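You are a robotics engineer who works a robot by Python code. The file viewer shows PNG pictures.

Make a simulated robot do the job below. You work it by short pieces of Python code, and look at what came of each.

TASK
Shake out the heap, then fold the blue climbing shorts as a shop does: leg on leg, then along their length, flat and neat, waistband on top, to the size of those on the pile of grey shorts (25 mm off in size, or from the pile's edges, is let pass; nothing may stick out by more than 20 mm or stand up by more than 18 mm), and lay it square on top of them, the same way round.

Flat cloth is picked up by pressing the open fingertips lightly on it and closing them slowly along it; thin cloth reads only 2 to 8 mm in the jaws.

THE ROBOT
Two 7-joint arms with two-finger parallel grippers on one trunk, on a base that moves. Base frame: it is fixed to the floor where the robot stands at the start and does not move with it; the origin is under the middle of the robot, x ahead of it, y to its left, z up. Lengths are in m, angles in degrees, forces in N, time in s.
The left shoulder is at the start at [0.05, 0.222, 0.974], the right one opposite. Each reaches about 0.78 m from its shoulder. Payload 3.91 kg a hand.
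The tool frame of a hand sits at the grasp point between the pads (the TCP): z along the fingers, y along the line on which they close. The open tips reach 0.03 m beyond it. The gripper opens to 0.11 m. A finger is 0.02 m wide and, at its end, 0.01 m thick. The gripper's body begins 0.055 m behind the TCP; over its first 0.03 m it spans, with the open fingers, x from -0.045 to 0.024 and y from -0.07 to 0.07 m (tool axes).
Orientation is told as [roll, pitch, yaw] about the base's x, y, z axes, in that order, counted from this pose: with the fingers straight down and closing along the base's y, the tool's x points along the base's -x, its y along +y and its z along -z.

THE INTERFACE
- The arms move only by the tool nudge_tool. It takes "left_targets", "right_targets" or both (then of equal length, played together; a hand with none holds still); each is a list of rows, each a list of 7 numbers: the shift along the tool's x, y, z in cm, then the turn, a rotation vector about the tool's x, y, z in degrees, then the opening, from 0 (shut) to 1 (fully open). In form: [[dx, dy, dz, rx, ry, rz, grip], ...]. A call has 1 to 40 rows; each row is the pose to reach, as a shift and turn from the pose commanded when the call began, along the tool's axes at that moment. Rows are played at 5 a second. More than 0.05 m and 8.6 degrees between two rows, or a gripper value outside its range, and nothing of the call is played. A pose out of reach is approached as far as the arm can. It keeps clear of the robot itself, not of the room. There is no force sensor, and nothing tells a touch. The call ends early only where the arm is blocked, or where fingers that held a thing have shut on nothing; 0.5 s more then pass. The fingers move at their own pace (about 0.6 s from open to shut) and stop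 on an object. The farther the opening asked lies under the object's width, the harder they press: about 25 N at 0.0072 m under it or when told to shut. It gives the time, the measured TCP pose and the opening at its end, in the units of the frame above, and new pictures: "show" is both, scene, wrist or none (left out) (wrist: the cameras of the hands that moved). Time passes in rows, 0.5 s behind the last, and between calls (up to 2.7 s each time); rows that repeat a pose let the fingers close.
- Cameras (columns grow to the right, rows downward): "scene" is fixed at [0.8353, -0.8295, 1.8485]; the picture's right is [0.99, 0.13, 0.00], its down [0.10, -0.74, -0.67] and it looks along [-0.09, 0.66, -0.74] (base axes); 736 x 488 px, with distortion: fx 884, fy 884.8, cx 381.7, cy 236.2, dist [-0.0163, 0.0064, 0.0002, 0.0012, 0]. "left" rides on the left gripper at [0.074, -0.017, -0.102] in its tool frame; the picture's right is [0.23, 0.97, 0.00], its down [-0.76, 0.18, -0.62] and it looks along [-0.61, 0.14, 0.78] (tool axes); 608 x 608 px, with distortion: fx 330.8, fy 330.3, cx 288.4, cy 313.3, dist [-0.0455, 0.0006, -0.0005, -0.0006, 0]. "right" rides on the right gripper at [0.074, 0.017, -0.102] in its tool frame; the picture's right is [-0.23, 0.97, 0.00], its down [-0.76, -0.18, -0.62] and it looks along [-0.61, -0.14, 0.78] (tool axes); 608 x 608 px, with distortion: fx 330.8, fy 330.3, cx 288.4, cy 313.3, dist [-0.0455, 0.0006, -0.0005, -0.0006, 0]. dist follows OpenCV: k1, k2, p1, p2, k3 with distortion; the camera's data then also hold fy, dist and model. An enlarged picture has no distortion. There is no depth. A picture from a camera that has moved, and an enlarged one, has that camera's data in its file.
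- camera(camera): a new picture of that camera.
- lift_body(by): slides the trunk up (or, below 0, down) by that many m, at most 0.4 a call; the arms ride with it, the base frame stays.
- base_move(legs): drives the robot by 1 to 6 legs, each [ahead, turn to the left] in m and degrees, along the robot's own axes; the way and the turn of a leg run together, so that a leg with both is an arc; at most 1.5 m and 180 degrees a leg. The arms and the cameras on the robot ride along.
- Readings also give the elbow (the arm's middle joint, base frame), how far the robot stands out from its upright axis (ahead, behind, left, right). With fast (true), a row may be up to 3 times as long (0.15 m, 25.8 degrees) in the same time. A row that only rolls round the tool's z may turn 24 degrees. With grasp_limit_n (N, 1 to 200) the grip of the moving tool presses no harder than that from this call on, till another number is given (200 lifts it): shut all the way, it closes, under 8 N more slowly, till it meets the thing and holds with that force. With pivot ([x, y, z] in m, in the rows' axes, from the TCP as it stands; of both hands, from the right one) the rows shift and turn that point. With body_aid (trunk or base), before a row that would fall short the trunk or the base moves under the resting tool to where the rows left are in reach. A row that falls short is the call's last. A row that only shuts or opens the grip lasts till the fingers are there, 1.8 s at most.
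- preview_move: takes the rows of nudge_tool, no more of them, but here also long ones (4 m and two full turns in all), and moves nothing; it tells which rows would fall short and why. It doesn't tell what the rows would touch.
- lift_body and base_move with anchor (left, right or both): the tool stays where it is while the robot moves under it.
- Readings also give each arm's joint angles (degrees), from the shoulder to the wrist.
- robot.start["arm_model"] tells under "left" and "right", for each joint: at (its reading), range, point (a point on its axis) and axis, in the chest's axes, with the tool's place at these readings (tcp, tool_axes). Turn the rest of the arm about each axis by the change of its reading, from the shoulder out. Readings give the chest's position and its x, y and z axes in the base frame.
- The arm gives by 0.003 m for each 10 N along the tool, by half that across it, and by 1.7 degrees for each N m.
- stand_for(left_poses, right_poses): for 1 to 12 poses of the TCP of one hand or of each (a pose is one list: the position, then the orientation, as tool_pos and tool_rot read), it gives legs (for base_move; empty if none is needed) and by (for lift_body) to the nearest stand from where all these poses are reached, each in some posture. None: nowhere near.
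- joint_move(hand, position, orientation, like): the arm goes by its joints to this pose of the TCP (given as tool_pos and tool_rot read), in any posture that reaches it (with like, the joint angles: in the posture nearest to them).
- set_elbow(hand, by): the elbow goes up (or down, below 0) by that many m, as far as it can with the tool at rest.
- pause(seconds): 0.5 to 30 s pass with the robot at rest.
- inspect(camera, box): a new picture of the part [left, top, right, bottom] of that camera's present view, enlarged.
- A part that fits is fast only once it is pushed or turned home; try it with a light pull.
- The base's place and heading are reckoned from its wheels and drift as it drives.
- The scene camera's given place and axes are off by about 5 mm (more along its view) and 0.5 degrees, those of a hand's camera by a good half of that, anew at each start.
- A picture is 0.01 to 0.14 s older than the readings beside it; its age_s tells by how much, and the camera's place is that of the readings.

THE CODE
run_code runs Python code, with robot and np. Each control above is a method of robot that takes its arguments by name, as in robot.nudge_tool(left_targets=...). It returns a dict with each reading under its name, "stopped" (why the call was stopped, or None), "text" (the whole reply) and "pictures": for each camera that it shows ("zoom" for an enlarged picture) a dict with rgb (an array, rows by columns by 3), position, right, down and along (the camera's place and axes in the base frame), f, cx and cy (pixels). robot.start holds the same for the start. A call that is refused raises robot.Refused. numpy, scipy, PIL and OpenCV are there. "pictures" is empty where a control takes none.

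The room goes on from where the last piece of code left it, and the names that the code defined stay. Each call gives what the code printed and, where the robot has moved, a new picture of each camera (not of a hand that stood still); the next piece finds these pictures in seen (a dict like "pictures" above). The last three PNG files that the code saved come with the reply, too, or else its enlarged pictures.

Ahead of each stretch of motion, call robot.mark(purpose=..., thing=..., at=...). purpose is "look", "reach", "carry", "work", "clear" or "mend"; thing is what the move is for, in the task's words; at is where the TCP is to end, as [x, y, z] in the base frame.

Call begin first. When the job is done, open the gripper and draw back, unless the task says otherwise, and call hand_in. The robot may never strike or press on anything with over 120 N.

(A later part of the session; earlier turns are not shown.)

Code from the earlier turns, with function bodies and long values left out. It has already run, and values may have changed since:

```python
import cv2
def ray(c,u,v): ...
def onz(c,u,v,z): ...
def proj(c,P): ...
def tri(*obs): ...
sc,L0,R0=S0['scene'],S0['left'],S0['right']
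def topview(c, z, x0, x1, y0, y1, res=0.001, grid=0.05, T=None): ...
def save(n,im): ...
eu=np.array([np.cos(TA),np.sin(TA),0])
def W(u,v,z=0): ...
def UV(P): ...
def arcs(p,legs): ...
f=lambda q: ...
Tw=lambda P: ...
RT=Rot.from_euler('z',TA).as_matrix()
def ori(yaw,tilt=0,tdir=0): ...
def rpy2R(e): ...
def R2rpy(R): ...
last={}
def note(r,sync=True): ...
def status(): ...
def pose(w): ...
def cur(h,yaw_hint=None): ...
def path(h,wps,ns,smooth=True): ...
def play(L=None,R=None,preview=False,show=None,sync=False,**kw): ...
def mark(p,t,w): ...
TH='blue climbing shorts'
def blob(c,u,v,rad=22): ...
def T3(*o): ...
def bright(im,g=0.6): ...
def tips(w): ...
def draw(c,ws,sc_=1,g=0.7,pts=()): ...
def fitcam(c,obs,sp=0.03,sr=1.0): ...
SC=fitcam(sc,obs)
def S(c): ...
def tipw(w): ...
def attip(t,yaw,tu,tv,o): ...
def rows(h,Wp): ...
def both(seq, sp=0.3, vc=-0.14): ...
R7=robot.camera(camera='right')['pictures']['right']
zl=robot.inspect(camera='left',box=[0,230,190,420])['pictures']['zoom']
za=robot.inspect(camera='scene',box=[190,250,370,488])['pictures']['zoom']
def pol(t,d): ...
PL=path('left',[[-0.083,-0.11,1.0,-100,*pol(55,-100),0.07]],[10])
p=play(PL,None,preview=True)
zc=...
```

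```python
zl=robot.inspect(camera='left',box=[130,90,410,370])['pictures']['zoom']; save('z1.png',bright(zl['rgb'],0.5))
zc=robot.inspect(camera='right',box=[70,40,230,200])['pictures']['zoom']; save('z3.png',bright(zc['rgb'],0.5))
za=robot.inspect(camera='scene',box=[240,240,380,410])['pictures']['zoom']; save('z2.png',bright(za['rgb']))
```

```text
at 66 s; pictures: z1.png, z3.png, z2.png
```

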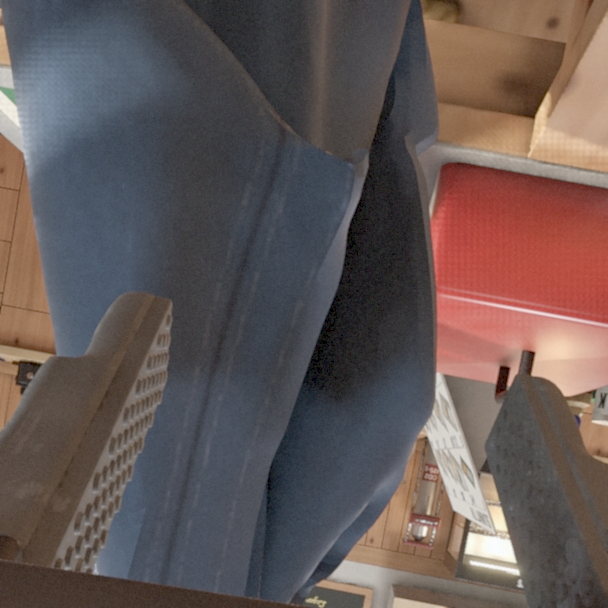

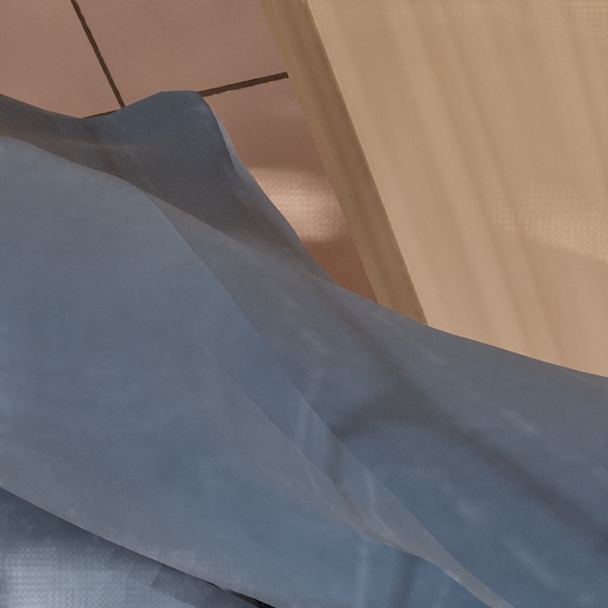

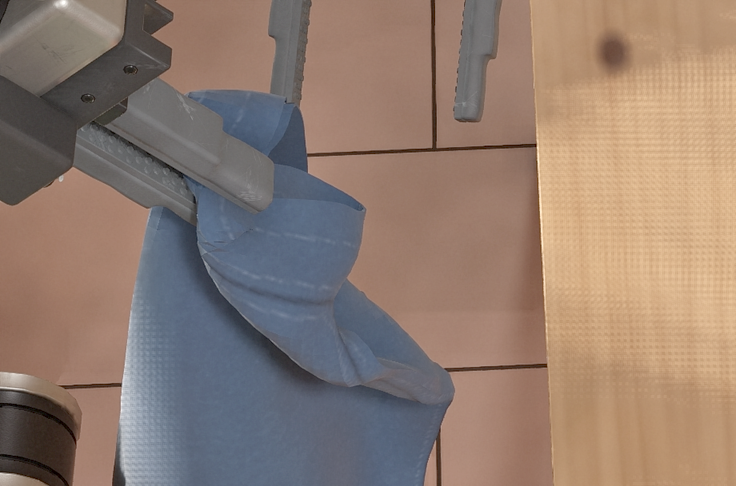

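```python
print('corner',T3((zl,357,166),(zc,200,95)))
print('line end',T3((zl,287,135),(zc,105,118)))
def epi(ca,pa,cb,curve):
    # point of a on the polyline 'curve' of b
    best=None; C=np.array(curve,float)
    for i in range(len(C)-1):
        for t in np.linspace(0,1,30):
            q=C[i]*(1-t)+C[i+1]*t; P,e=tri((ca,*pa),(cb,*q))
            if best is None or e[0]<best[0]: best=(e[0],UV(P),q)
    return best
for pa in [(343,230),(320,290),(290,390),(268,470)]:
    print(pa,epi(zl,pa,zc,[(200,95),(222,135),(238,172),(290,225),(335,283),(430,326)]))
for pa in [(287,135),(240,75),(190,10)]:
    print(pa,epi(zl,pa,zc,[(200,95),(160,93),(125,108),(80,118),(0,95)]))
print(UV(zl['position']))
```

```text
corner (array([-0.0952, -0.1839,  0.9192]), [0.0018, 0.0018])
line end (array([-0.1151, -0.1832,  0.9148]), [0.0028, 0.0028])
(343, 230) (0.0, array([-0.0981, -0.1897,  0.935 ]), array([213.6552, 119.8276]))
(320, 290) (0.0, array([-0.1026, -0.2001,  0.9509]), array([243.3793, 177.4828]))
(290, 390) (0.0, array([-0.1077, -0.2116,  0.982 ]), array([300.8621, 239.    ]))
(268, 470) (0.0001, array([-0.1115, -0.221 ,  1.0095]), array([361.2069, 294.8621]))
(287, 135) (0.0001, array([-0.1177, -0.1826,  0.9141]), array([ 74.4828, 116.4138]))
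(240, 75) (0.0026, array([-0.1292, -0.1753,  0.9045]), array([ 0., 95.]))
(190, 10) (0.011, array([-0.1351, -0.1708,  0.8958]), array([ 0., 95.]))
[-0.0776  0.0167  0.9981]
at 66 s; pictures: none, as the robot has not moved
```

```python
tR=tipw(cur('right')); print(tR)
def turnR(tip,d0,d1,n,tilt=40,dt=(0,0,0)):
    out=[]
    for s in (1-np.cos(np.linspace(0,np.pi,n+1)[1:]))/2:
        d=d0+(d1-d0)*s; out.append(attip(tip+np.array(dt)*s,-90+d,*pol(tilt,d),0))
    return np.array(out)
PR=turnR(tR,0,70,15,40,(0.02,0.02,0.03))
PL=path('left',[[-0.152,-0.10,1.005,-110,*pol(68,-110),0.07]],[15])
p=play(PL,PR,preview=True)
if 'every row is in reach' in p['text']:
    mark('mend',TH,[-0.19,-0.205,0.97])
    r=play(PL,PR,show='both')
    zl=robot.inspect(camera='left',box=[110,60,430,380])['pictures']['zoom']; save('z1.png',bright(zl['rgb'],0.5))
    zc=robot.inspect(camera='right',box=[0,0,340,340])['pictures']['zoom']; save('z3.png',bright(zc['rgb'],0.5))
```

```text
[-0.1237 -0.2847  1.1199]
left 15 rows, max step 0.005 m 1.1 deg
right 15 rows, max step 0.005 m 7.3 deg
every row is in reach
left 15 rows, max step 0.005 m 1.1 deg
right 15 rows, max step 0.005 m 7.3 deg
left uvz [-0.152  -0.0996  1.0053] rot [0.1, -67.9, -99.9] open 0.0705 j [82.4, 29.1, -60.1, 96.6, 131.8, -65.2, -43.9] elb [-0.2197  0.2916  0.949 ]
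right uvz [-0.1105 -0.2833  1.1732] rot [40.2, -0.2, -10.1] open 0.0085 j [132.0, 49.1, -84.1, 72.9, -47.2, 98.3, -116.6] elb [-0.337 -0.494  1.117]
stopped None clock 69.8 chest [-0.5386 -0.0586  0.9747]
at 71 s; pictures: scene, right, left, z1.png, z3.png
```

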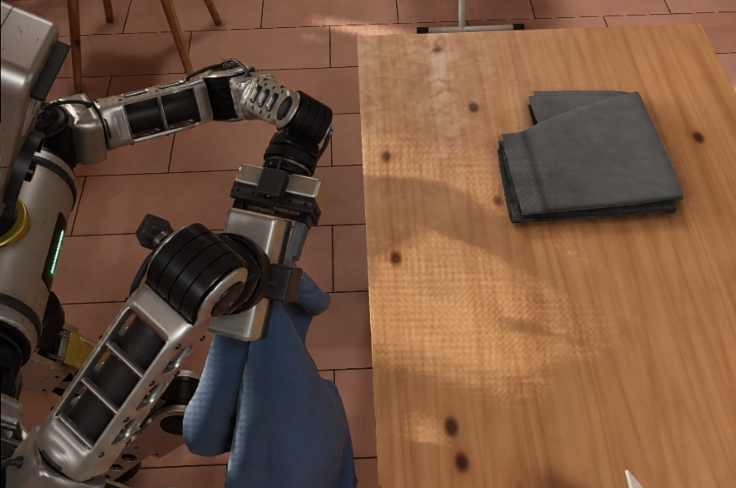

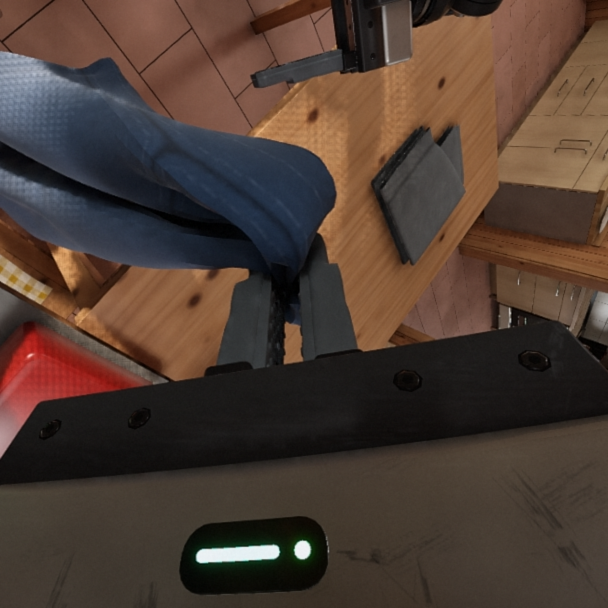

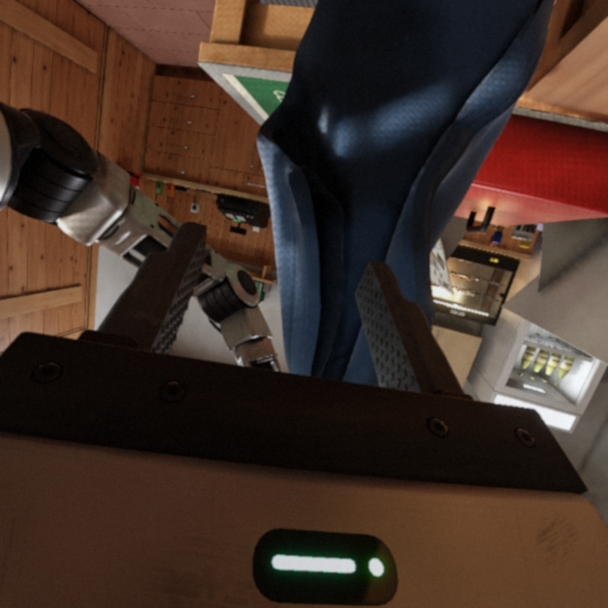

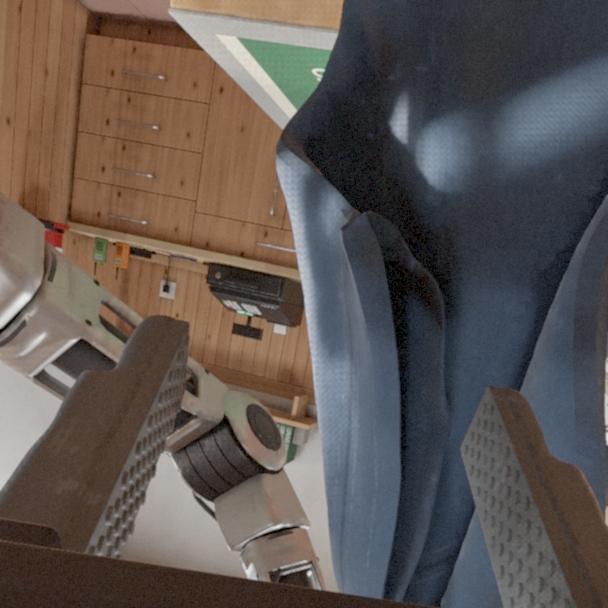

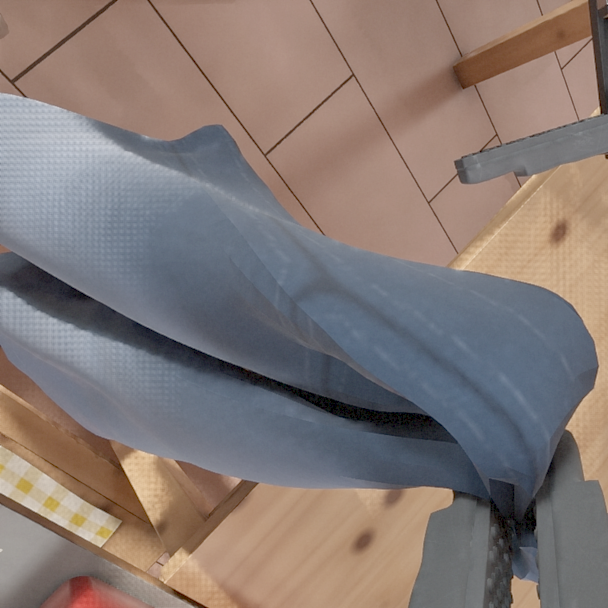

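```python
robot.pause(seconds=5)
zl=robot.inspect(camera='left',box=[160,80,400,320])['pictures']['zoom']; save('z1.png',bright(zl['rgb'],0.5))
zc=robot.inspect(camera='right',box=[20,0,220,200])['pictures']['zoom']; save('z3.png',bright(zc['rgb'],0.6))
zl2=robot.inspect(camera='left',box=[160,80,400,320])['pictures']['zoom']; save('z2.png',bright(zl2['rgb'],0.5))
```

```text
at 76 s; pictures: scene, z1.png, z3.png, z2.png
```

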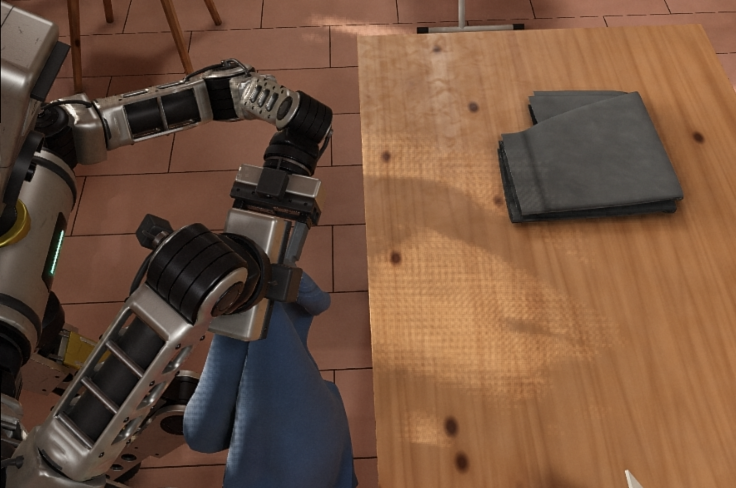

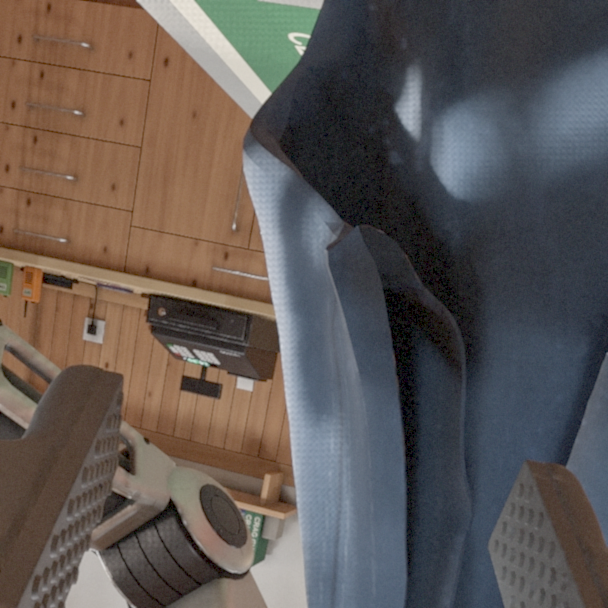

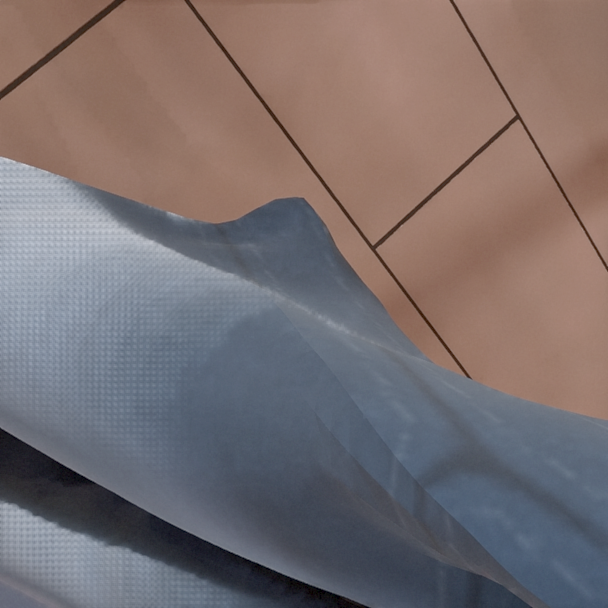

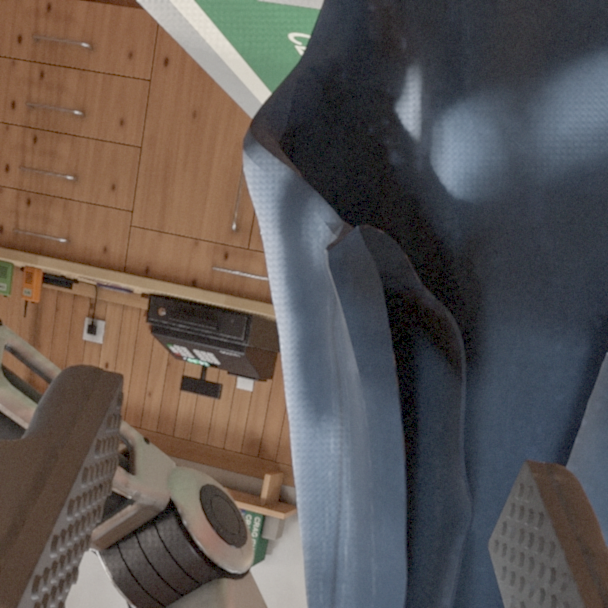

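```python
print('corner',T3((zl,360,228),(zc,302,198)))
crv=[(302,198),(322,218),(335,247),(375,295),(430,360),(500,388)]
for pa in [(385,300),(403,400),(405,500),(425,290),(460,345)]: print(pa,epi(zl,pa,zc,crv))
crv2=[(302,198),(275,200),(235,222),(210,222),(100,186),(0,157)]
for pa in [(330,215),(290,170),(250,130)]: print(pa,epi(zl,pa,zc,crv2))
print(UV(zl['position']))
```

```text
corner (array([-0.1872, -0.2017,  0.9416]), [0.0043, 0.0043])
(385, 300) (0.0001, array([-0.1733, -0.2067,  0.9572]), array([357.069 , 273.4828]))
(403, 400) (0.0001, array([-0.1634, -0.2143,  0.9818]), array([395.8621, 319.6552]))
(405, 500) (0.0001, array([-0.1571, -0.2233,  1.0106]), array([430., 360.]))
(425, 290) (0.0001, array([-0.1627, -0.2047,  0.9529]), array([388.2759, 310.6897]))
(460, 345) (0.0, array([-0.1507, -0.2079,  0.9644]), array([426.2069, 355.5172]))
(330, 215) (0.0001, array([-0.1962, -0.2174,  0.9372]), array([237.7586, 220.4828]))
(290, 170) (0.0001, array([-0.216 , -0.2344,  0.9242]), array([111.3793, 189.7241]))
(250, 130) (0.0015, array([-0.2344, -0.2469,  0.9123]), array([  0., 157.]))
[-0.1257  0.0212  0.9755]
at 76 s; pictures: none, as the robot has not moved
```

```python
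def axes(w): return RT.T@pose(w)[1]
nB=np.array([0.736,-0.427,-0.526])
for y in (-150,-140,-130,-120,-100,-90): print(y,axes([0,0,0,y,*pol(80,-118),0])[:,1])
```

```text
-150 [ 0.7056 -0.4794  0.5219]
-140 [ 0.7881 -0.4927  0.3689]
-130 [ 0.8467 -0.4911  0.2048]
-120 [ 0.8796 -0.4745  0.0344]
-100 [ 0.8649 -0.3991 -0.3043]
-90 [ 0.8179 -0.3425 -0.4623]
at 76 s; pictures: none, as the robot has not moved
```

```python
tB=np.array([-0.189,-0.240,0.955]); tl=pol(80,-118)
w2=attip(tB,-95,*tl,0.06); d=axes(w2)[:,2]
w1=attip(tB-0.055*d,-95,*tl,0.06)
save('a.png',draw(zl,[w2,w1],1,0.5)); save('b.png',draw(zc,[w2,w1],1,0.6))
PL=path('left',[w1,w2,w2],[5,4,1])
p=play(PL,None,preview=True)
if 'every row is in reach' in p['text']:
    mark('mend',TH,w2)
    r=play(PL,None,show='both')
    zl=robot.inspect(camera='left',box=[160,130,420,390])['pictures']['zoom']; save('z1.png',bright(zl['rgb'],0.5))
    zc=robot.inspect(camera='right',box=[20,0,240,220])['pictures']['zoom']; save('z3.png',bright(zc['rgb'],0.6))
```

```text
left 10 rows, max step 0.018 m 7.6 deg
every row is in reach
left 10 rows, max step 0.018 m 7.6 deg
left uvz [-0.1754 -0.2142  0.9601] rot [-66.0, -65.2, -39.9] open 0.0594 j [75.1, 11.6, -67.1, 86.9, 136.7, -55.0, -36.4] elb [-0.1996  0.2038  0.907 ]
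right uvz [-0.1102 -0.2832  1.1725] rot [40.2, -0.2, -10.2] open 0.0085 j [131.9, 49.3, -84.2, 73.2, -47.2, 98.0, -116.5] elb [-0.3371 -0.495   1.117 ]
stopped None clock 78.0 chest [-0.5385 -0.0587  0.9756]
at 79 s; pictures: scene, left, b.png, z1.png, z3.png
```

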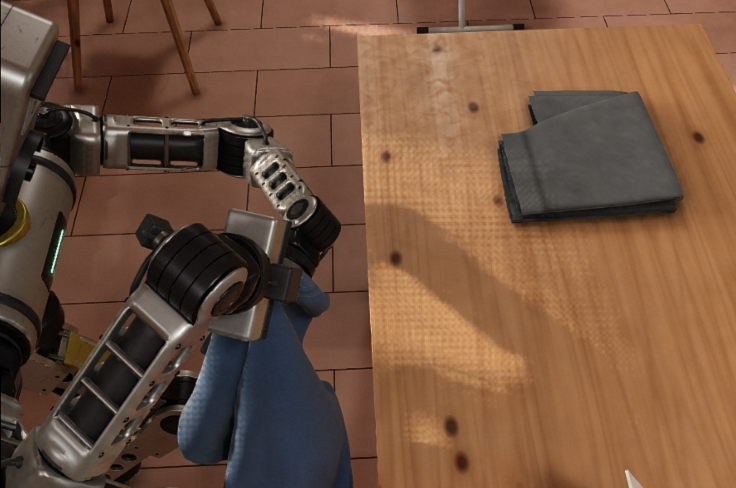

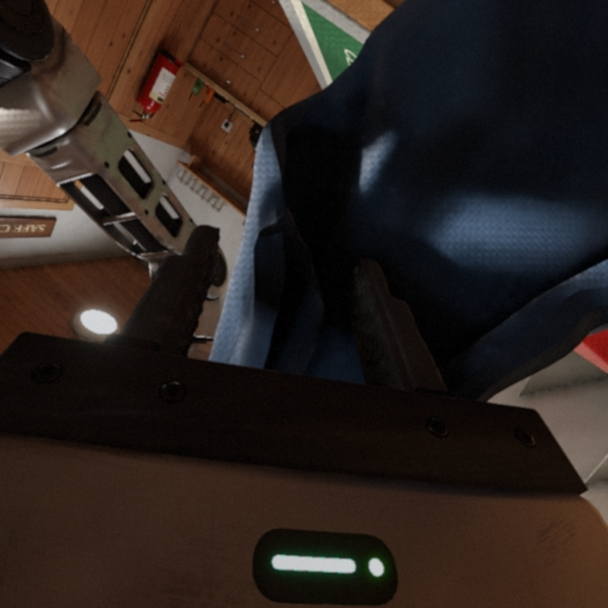

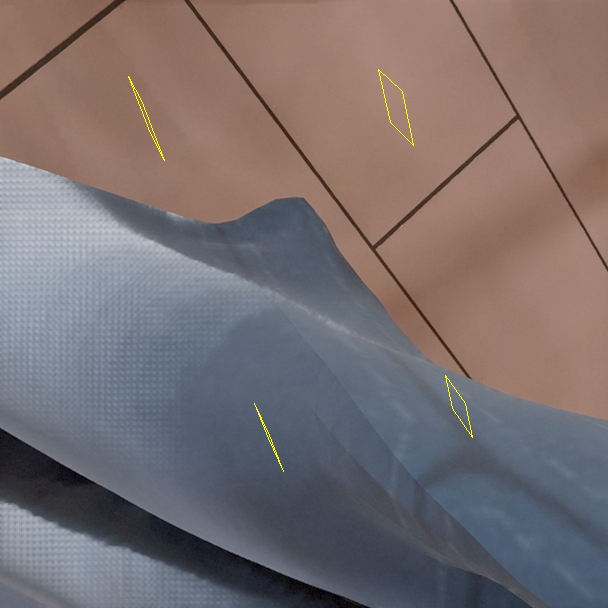

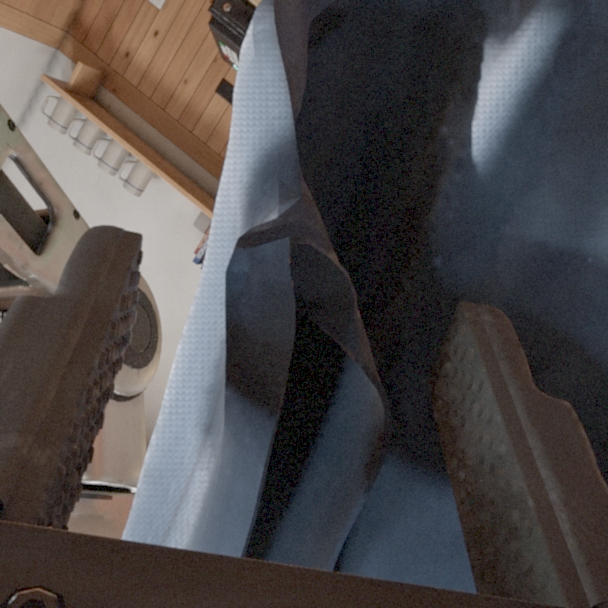

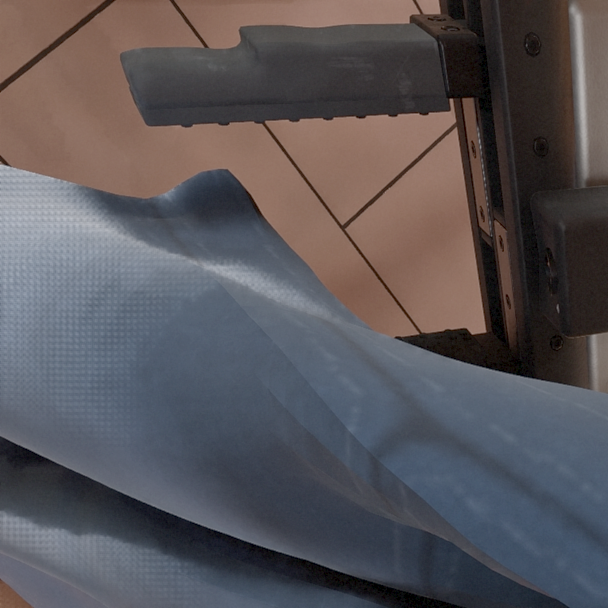

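```python
b=list(w2[:6])
PL=np.array([b+[o] for o in (0.04,0.02,0.0,0.0)])
r=play(PL,None,show='both')
zl=robot.inspect(camera='left',box=[160,130,420,390])['pictures']['zoom']; save('z1.png',bright(zl['rgb'],0.5))
zc=robot.inspect(camera='right',box=[20,0,240,220])['pictures']['zoom']; save('z3.png',bright(zc['rgb'],0.6))
```

```text
left 4 rows, max step 0.000 m 0.0 deg
left uvz [-0.1757 -0.2142  0.9598] rot [-66.0, -65.2, -39.9] open 0.0038 j [75.1, 11.6, -67.1, 87.0, 136.6, -54.9, -36.3] elb [-0.1996  0.2038  0.907 ]
right uvz [-0.1102 -0.2832  1.1726] rot [40.2, -0.2, -10.2] open 0.0085 j [131.9, 49.3, -84.2, 73.2, -47.2, 98.0, -116.5] elb [-0.3371 -0.495   1.117 ]
stopped None clock 91.0 chest [-0.5386 -0.0586  0.9756]
at 91 s; pictures: scene, left, z1.png, z3.png
```

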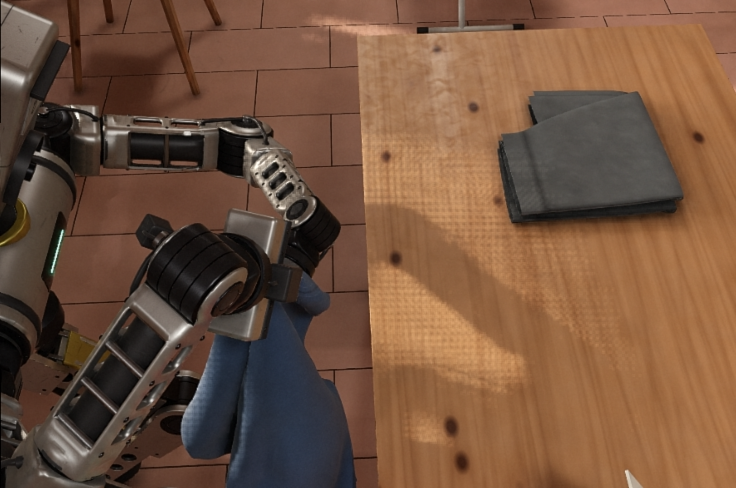

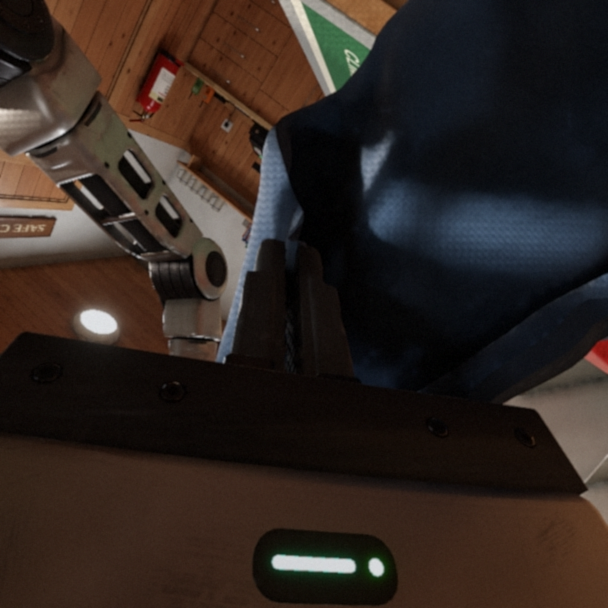

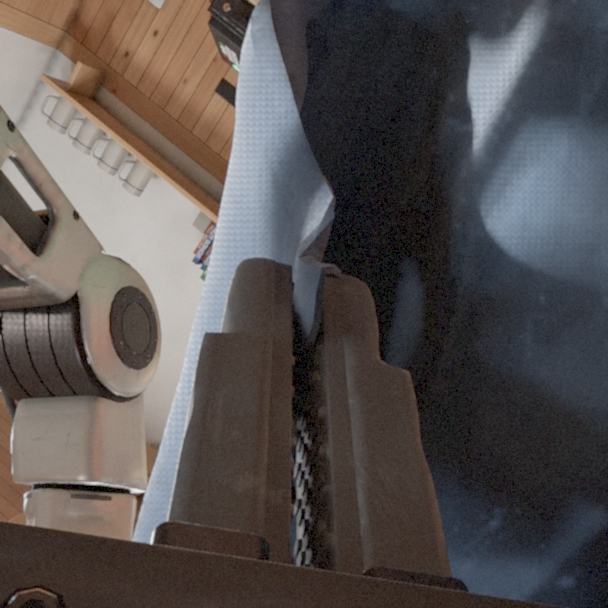

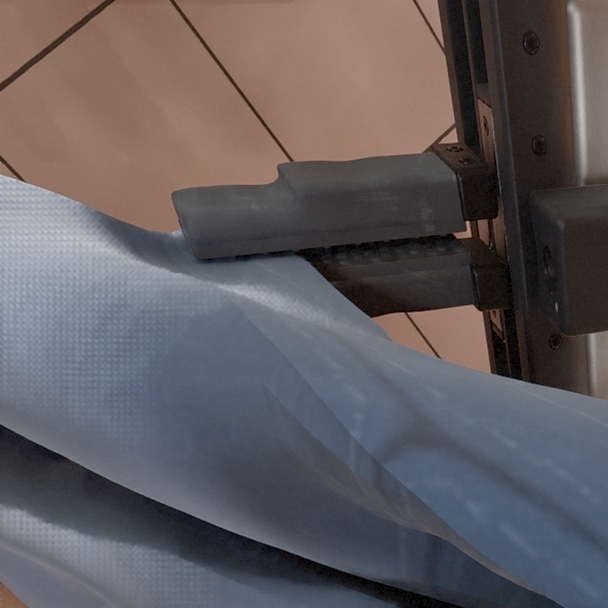

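```python
print(cur('left'),cur('right'))
wL=attip(np.array([-0.115,-0.05,1.26]),-160,*pol(50,-70),0)
PL=path('left',[[-0.14,-0.13,1.01,-105,*pol(62,-105),0],[-0.125,-0.07,1.12,-130,*pol(52,-85),0],wL],[5,6,7])
PR=path('right',[[-0.125,-0.31,1.15,-30,*pol(42,75),0],[-0.13,-0.31,1.09,-45,*pol(50,90),0.0],[-0.135,-0.31,1.06,-52,*pol(56,100),0.06],[-0.15,-0.29,0.99,-65,*pol(70,115),0.06]],[4,5,3,6])
tl_=[tipw(w) for w in PL]; tr_=[tipw(w) for w in PR]
print(np.round([np.linalg.norm(a-b) for a,b in zip(tl_,tr_)],3)); print(np.round(PR[:,6],3))
p=play(PL,PR,preview=True)
```

```text
[ -0.1751  -0.2139   0.9602 -95.     -37.5577 -70.6358   0.    ] [ -0.1103  -0.2828   1.1729 -20.      13.6808  37.5877   0.    ]
[0.206 0.2   0.195 0.19  0.184 0.177 0.172 0.172 0.176 0.186 0.199 0.215
 0.234 0.255 0.278 0.302 0.328 0.356]
[0.    0.    0.    0.    0.    0.    0.    0.    0.    0.016 0.044 0.06
 0.06  0.06  0.06  0.06  0.06  0.06 ]
left 18 rows, max step 0.025 m 6.9 deg
right 18 rows, max step 0.014 m 5.2 deg
every row is in reach
at 91 s; pictures: scene
```

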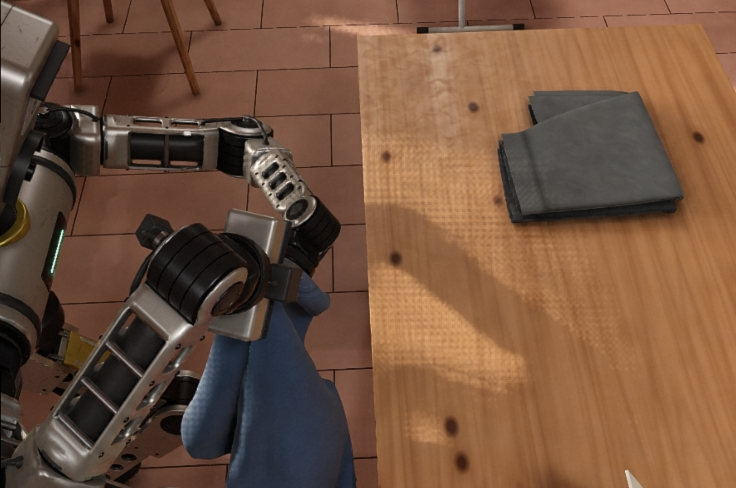

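```python
mark('mend',TH,PR[-1])
r=play(PL,PR)
robot.pause(seconds=4)
Lc=robot.camera(camera='left')['pictures']['left']; Rc=robot.camera(camera='right')['pictures']['right']
save('z1.png',bright(Lc['rgb'],0.6)); save('z2.png',bright(Rc['rgb'],0.6))
za=robot.inspect(camera='scene',box=[120,60,420,488])['pictures']['zoom']; save('z3.png',bright(za['rgb']))
```

```text
left 18 rows, max step 0.025 m 6.9 deg
right 18 rows, max step 0.014 m 5.2 deg
left uvz [-0.1231 -0.0283  1.2794] rot [49.9, 0.1, -150.1] open 0.0036 j [127.8, 17.5, -54.7, 57.1, 113.5, -96.2, -95.3] elb [-0.2659  0.2368  1.16  ]
right uvz [-0.1501 -0.2895  0.9893] rot [0.1, 70.1, -54.8] open 0.0603 j [105.3, 63.7, -96.2, 85.9, -13.1, 95.6, -83.5] elb [-0.346  -0.5401  1.012 ]
stopped None clock 95.2 chest [-0.5386 -0.0586  0.9744]
at 101 s; pictures: scene, right, left, z1.png, z2.png, z3.png
```

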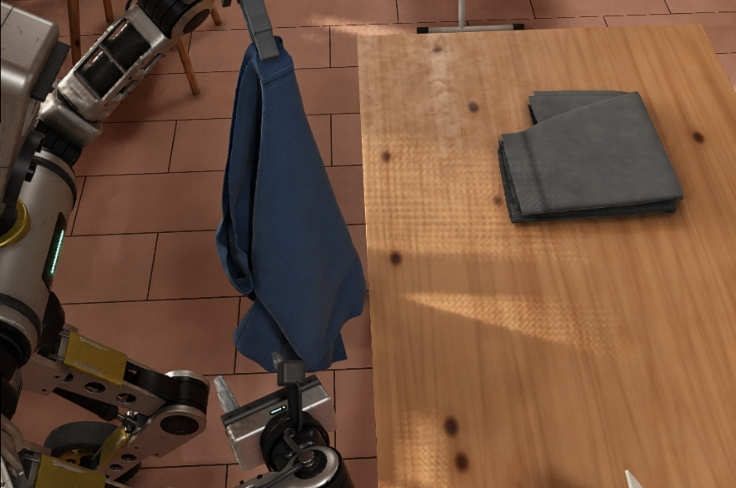

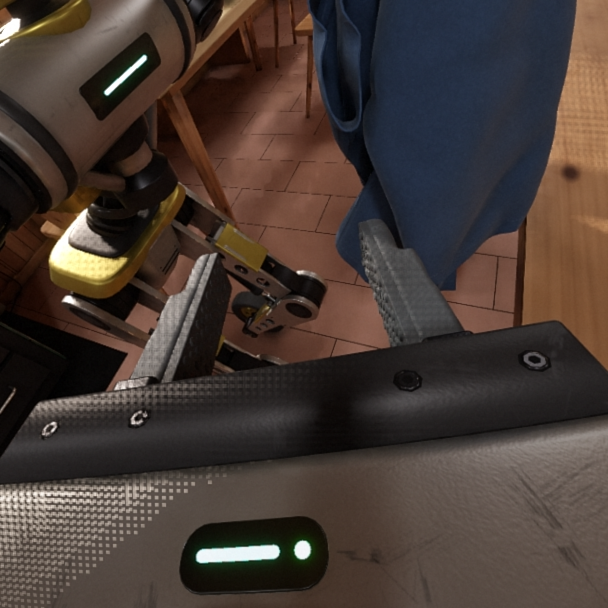

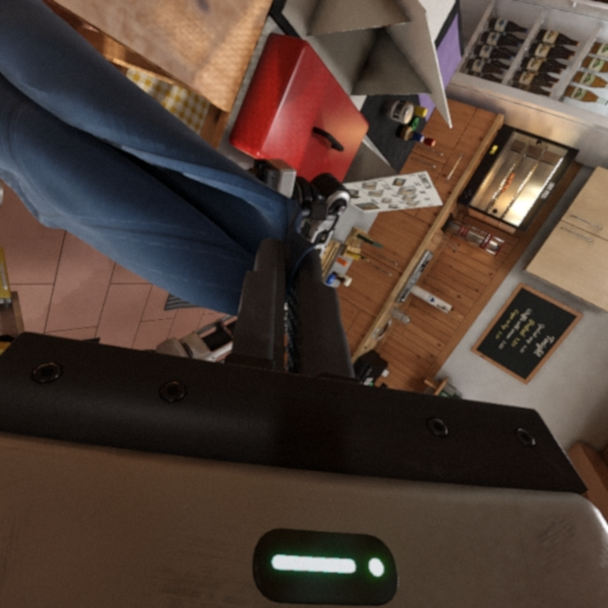

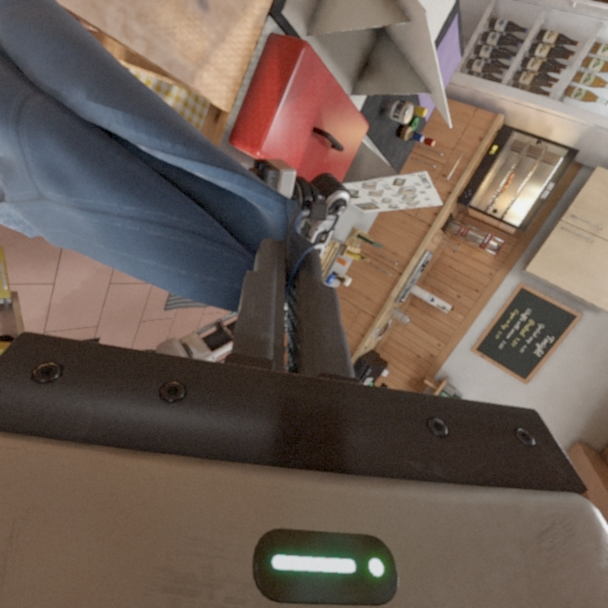

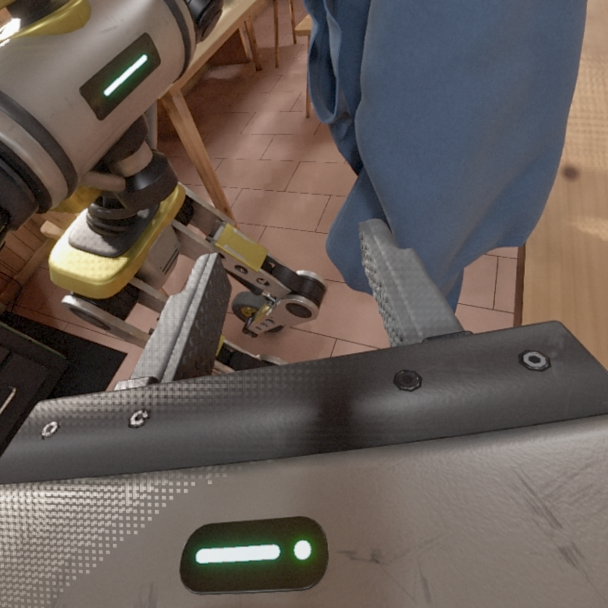

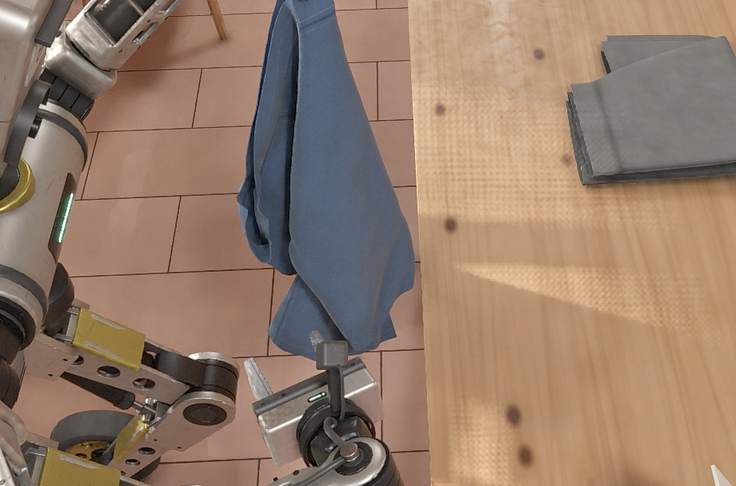

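```python
robot.pause(seconds=4)
zr=robot.inspect(camera='right',box=[255,0,435,180])['pictures']['zoom']; save('z1.png',bright(zr['rgb'],0.55))
za=robot.inspect(camera='scene',box=[175,190,315,320])['pictures']['zoom']; save('z2.png',bright(za['rgb'],0.55))
zb=robot.inspect(camera='scene',box=[160,20,380,310])['pictures']['zoom']; save('z3.png',bright(zb['rgb'],0.55))
```

```text
at 109 s; pictures: scene, z1.png, z2.png, z3.png
```

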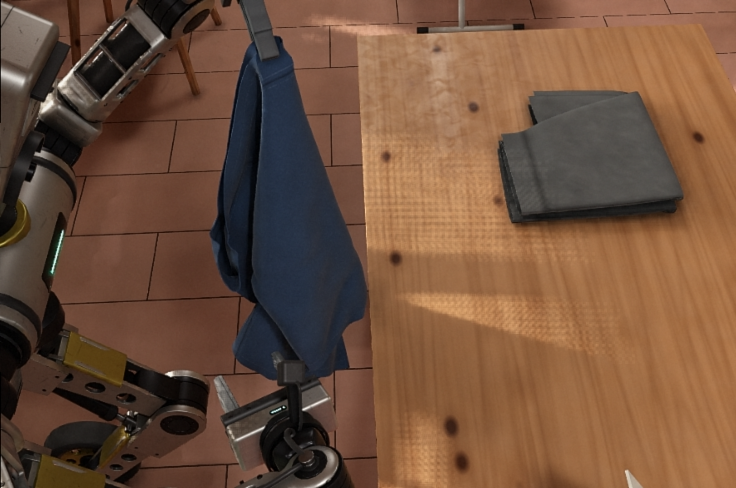

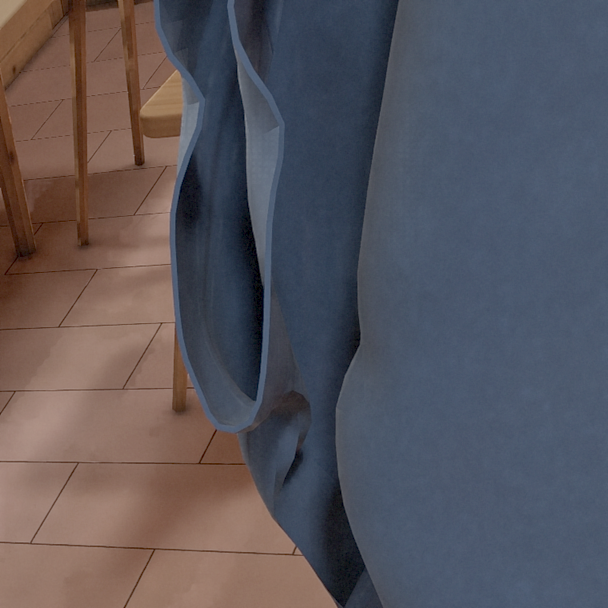

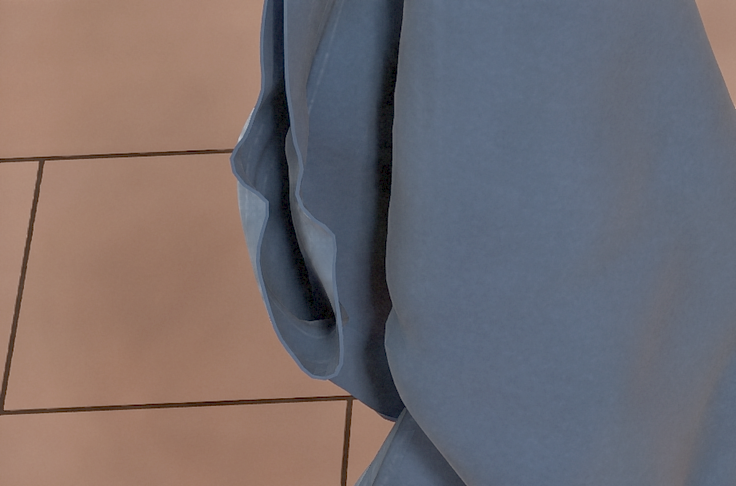

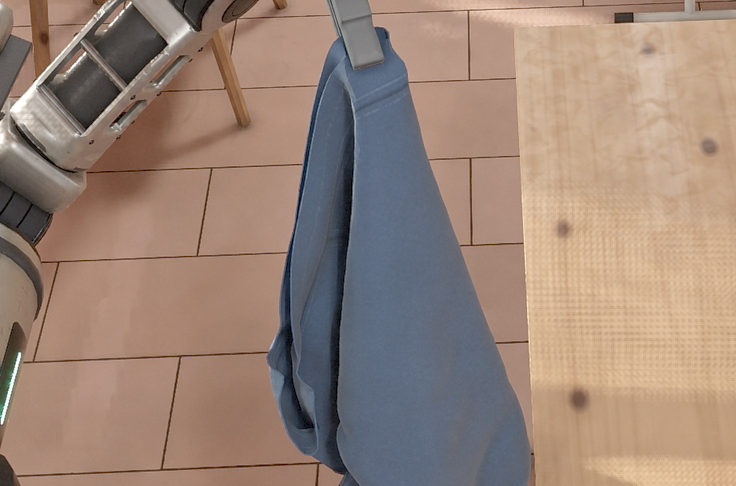

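```python
Rc=robot.camera(camera='right')['pictures']['right']
ZT=0.800
k1=onz(R7,*blob(R7,264,139,12),ZT);k2=onz(R7,*blob(R7,250,98,14),ZT);k5=onz(Rc,*blob(Rc,570,173,14),ZT)
print(UV(k1),UV(k2),UV(k5),[UV(onz(S(sc),*p,ZT)) for p in [(461,463),(451,425),(395,258)]])
zt=robot.inspect(camera='scene',box=[220,0,320,80])['pictures']['zoom']
def corners(h):
    p=np.array(last[h+'_tool_pos']);R=rpy2R(last[h+'_tool_rot']);o=last[h+'_opening']
    return [p+R@np.array([a,s*(o/2+b),0.03]) for s in(1,-1) for a in(-.01,.01) for b in(0,.01)]
im=bright(zt['rgb']).copy()
for q in proj(S(zt),corners('left')): cv2.circle(im,(int(q[0]),int(q[1])),3,(255,0,0),-1)
save('z1.png',im)
print(T3((zr,230,432),(S(za),322,379)))
```

```text
[ 0.0998 -0.2909  0.8   ] [ 0.0879 -0.2455  0.8   ] [0.0338 0.0535 0.8   ] [array([ 0.0895, -0.2958,  0.8   ]), array([ 0.082 , -0.2403,  0.8   ]), array([0.0239, 0.0538, 0.8   ])]
(array([-0.1923, -0.1266,  0.959 ]), [0.0026, 0.0026])
at 109 s; pictures: z1.png
```

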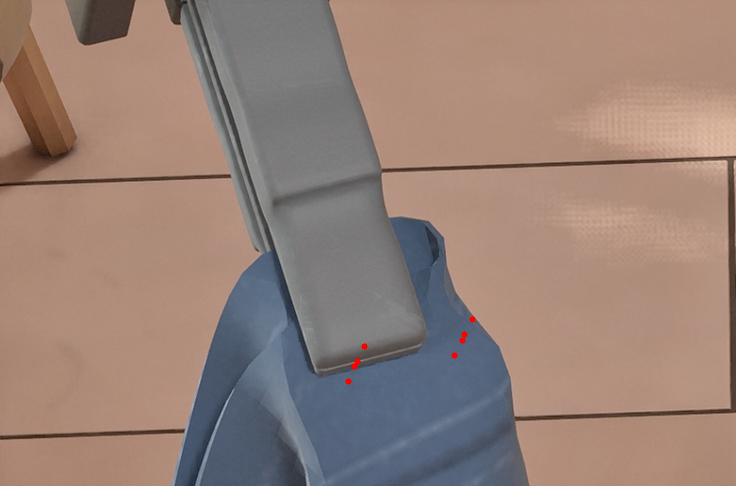

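```python
SC0=dict(SC); SC['position']=SC0['position']+0.008*eu
for a,b in [((230,432),(322,379)),((282,125),(334,235)),((203,103),(268,203)),((295,392),(340,322))]:
    print(T3((zr,*a),(S(za),*b)))
print(UV(zr['position']))
```

```text
(array([-0.1861, -0.1335,  0.9648]), [0.0008, 0.0008])
(array([-0.1783, -0.1074,  1.0088]), [0.0006, 0.0006])
(array([-0.2007, -0.0911,  1.008 ]), [0.0002, 0.0002])
(array([-0.1828, -0.0983,  0.9529]), [0.0002, 0.0002])
[-0.1047 -0.3469  1.0935]
at 109 s; pictures: none, as the robot has not moved
```

```python
tA=np.array([-0.191,-0.095,0.971]); tl=pol(68,102)
w2=attip(tA,-78,*tl,0.042); d=axes(w2)[:,2]
w1=attip(tA-0.06*d,-78,*tl,0.042)
PR=path('right',[w1,w1],[5,1])
p=play(None,PR,preview=True)
if 'every row is in reach' in p['text']:
    mark('mend',TH,w2)
    r=play(None,PR)
    zr2=robot.inspect(camera='right',box=[170,70,430,330])['pictures']['zoom']; save('z1.png',draw(zr2,[w2],1,0.55,pts=[(-0.1861,-0.1335,0.9648)]))
    za=robot.inspect(camera='scene',box=[175,220,315,350])['pictures']['zoom']; save('z2.png',draw(S(za),[w2],1,0.55))
```

```text
right 6 rows, max step 0.040 m 4.5 deg
every row is in reach
right 6 rows, max step 0.040 m 4.5 deg
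left uvz [-0.1231 -0.0285  1.2792] rot [50.0, 0.1, -150.1] open 0.0036 j [127.7, 17.6, -54.7, 57.3, 113.6, -96.1, -95.1] elb [-0.2659  0.2368  1.16  ]
right uvz [-0.1735 -0.1764  1.0051] rot [-0.4, 68.0, -68.4] open 0.0423 j [111.8, 63.2, -97.1, 108.8, -16.7, 63.1, -67.2] elb [-0.3488 -0.5386  1.029 ]
stopped None clock 110.4 chest [-0.5386 -0.0586  0.9745]
at 111 s; pictures: scene, right, z1.png, z2.png
```

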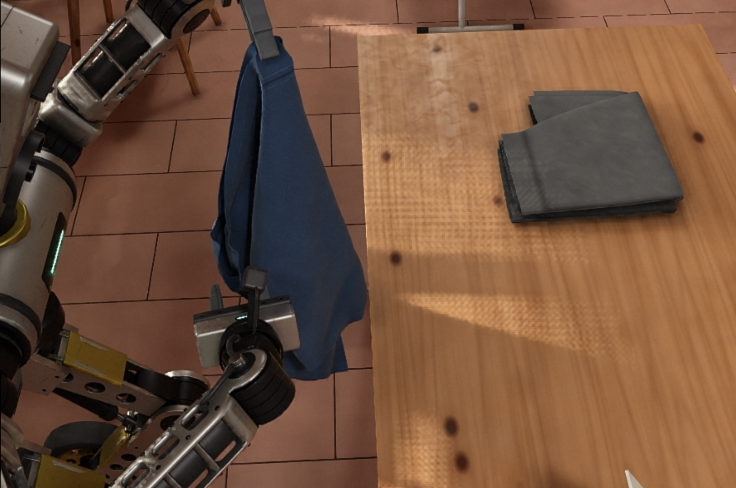

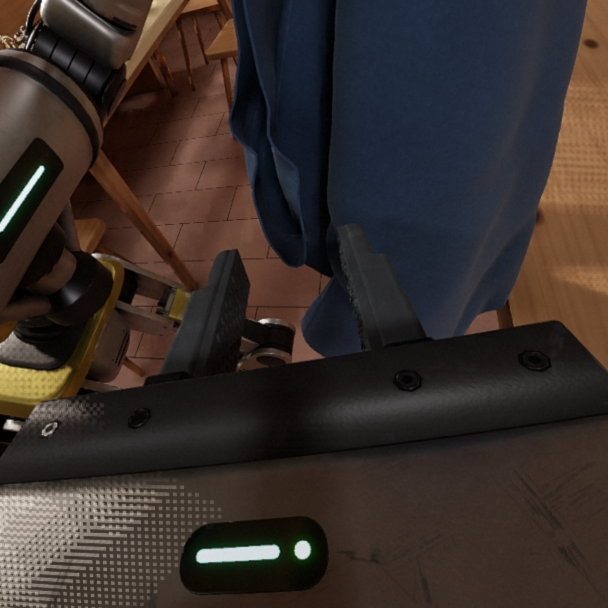

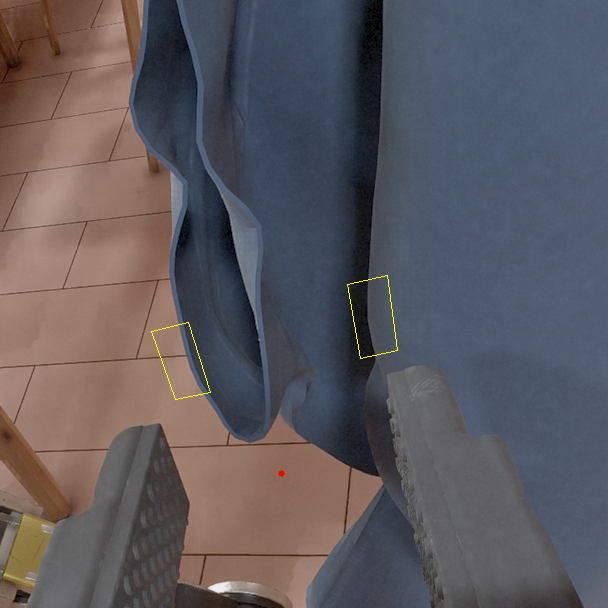

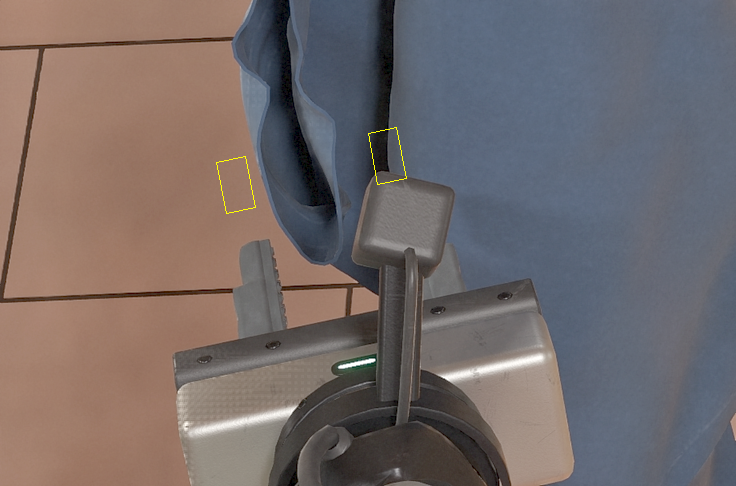

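```python
for a,b,c in [((230,432),(250,440),(322,263)),((282,125),(260,228),(334,120)),((203,103),(186,182),(268,88)),((295,392),(305,372),(340,207))]:
    print(T3((zr,*a),(zr2,*b)),T3((S(za),*c),(zr2,*b)))
```

```text
(array([-0.1981, -0.1114,  0.9509]), [0.0025, 0.0025]) (array([-0.178 , -0.1634,  1.0103]), [0.0034, 0.0034])
(array([-0.1857, -0.0922,  1.0031]), [0.002, 0.002]) (array([-0.1765, -0.1222,  1.0259]), [0.002, 0.002])
(array([-0.2101, -0.0679,  1.0003]), [0.0009, 0.0009]) (array([-0.1978, -0.1022,  1.0221]), [0.0005, 0.0005])
(array([-0.1891, -0.0797,  0.9423]), [0.0006, 0.0006]) (array([-0.1747, -0.1334,  0.9979]), [0.0011, 0.0011])
at 111 s; pictures: none, as the robot has not moved
```

```python
print(T3((zr,230,432),(zr2,250,440),(S(za),322,263)))
tA=np.array([-0.201,-0.082,0.962])
w2=attip(tA,-78,*tl,0.042); w1=attip(tA-0.04*d,-78,*tl,0.042)
PR=path('right',[w1,w2,w2],[2,3,1])
r=play(None,PR)
zr3=robot.inspect(camera='right',box=[170,140,420,390])['pictures']['zoom']; save('z1.png',bright(zr3['rgb'],0.5))
za=robot.inspect(camera='scene',box=[175,220,315,350])['pictures']['zoom']; save('z2.png',bright(za['rgb'],0.55))
```

```text
(array([-0.1906, -0.1253,  0.9613]), [0.0018, 0.0064, 0.0048])
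right 6 rows, max step 0.020 m 0.0 deg
left uvz [-0.123  -0.0284  1.2791] rot [50.0, 0.1, -150.1] open 0.0036 j [127.7, 17.6, -54.7, 57.3, 113.6, -96.1, -95.1] elb [-0.2659  0.2368  1.16  ]
right uvz [-0.1946 -0.1089  0.9729] rot [-0.6, 68.0, -68.5] open 0.0423 j [110.1, 56.6, -99.9, 117.2, -18.8, 47.6, -66.2] elb [-0.32   -0.5193  1.033 ]
stopped None clock 112.9 chest [-0.5386 -0.0586  0.9746]
at 114 s; pictures: scene, right, z1.png, z2.png
```

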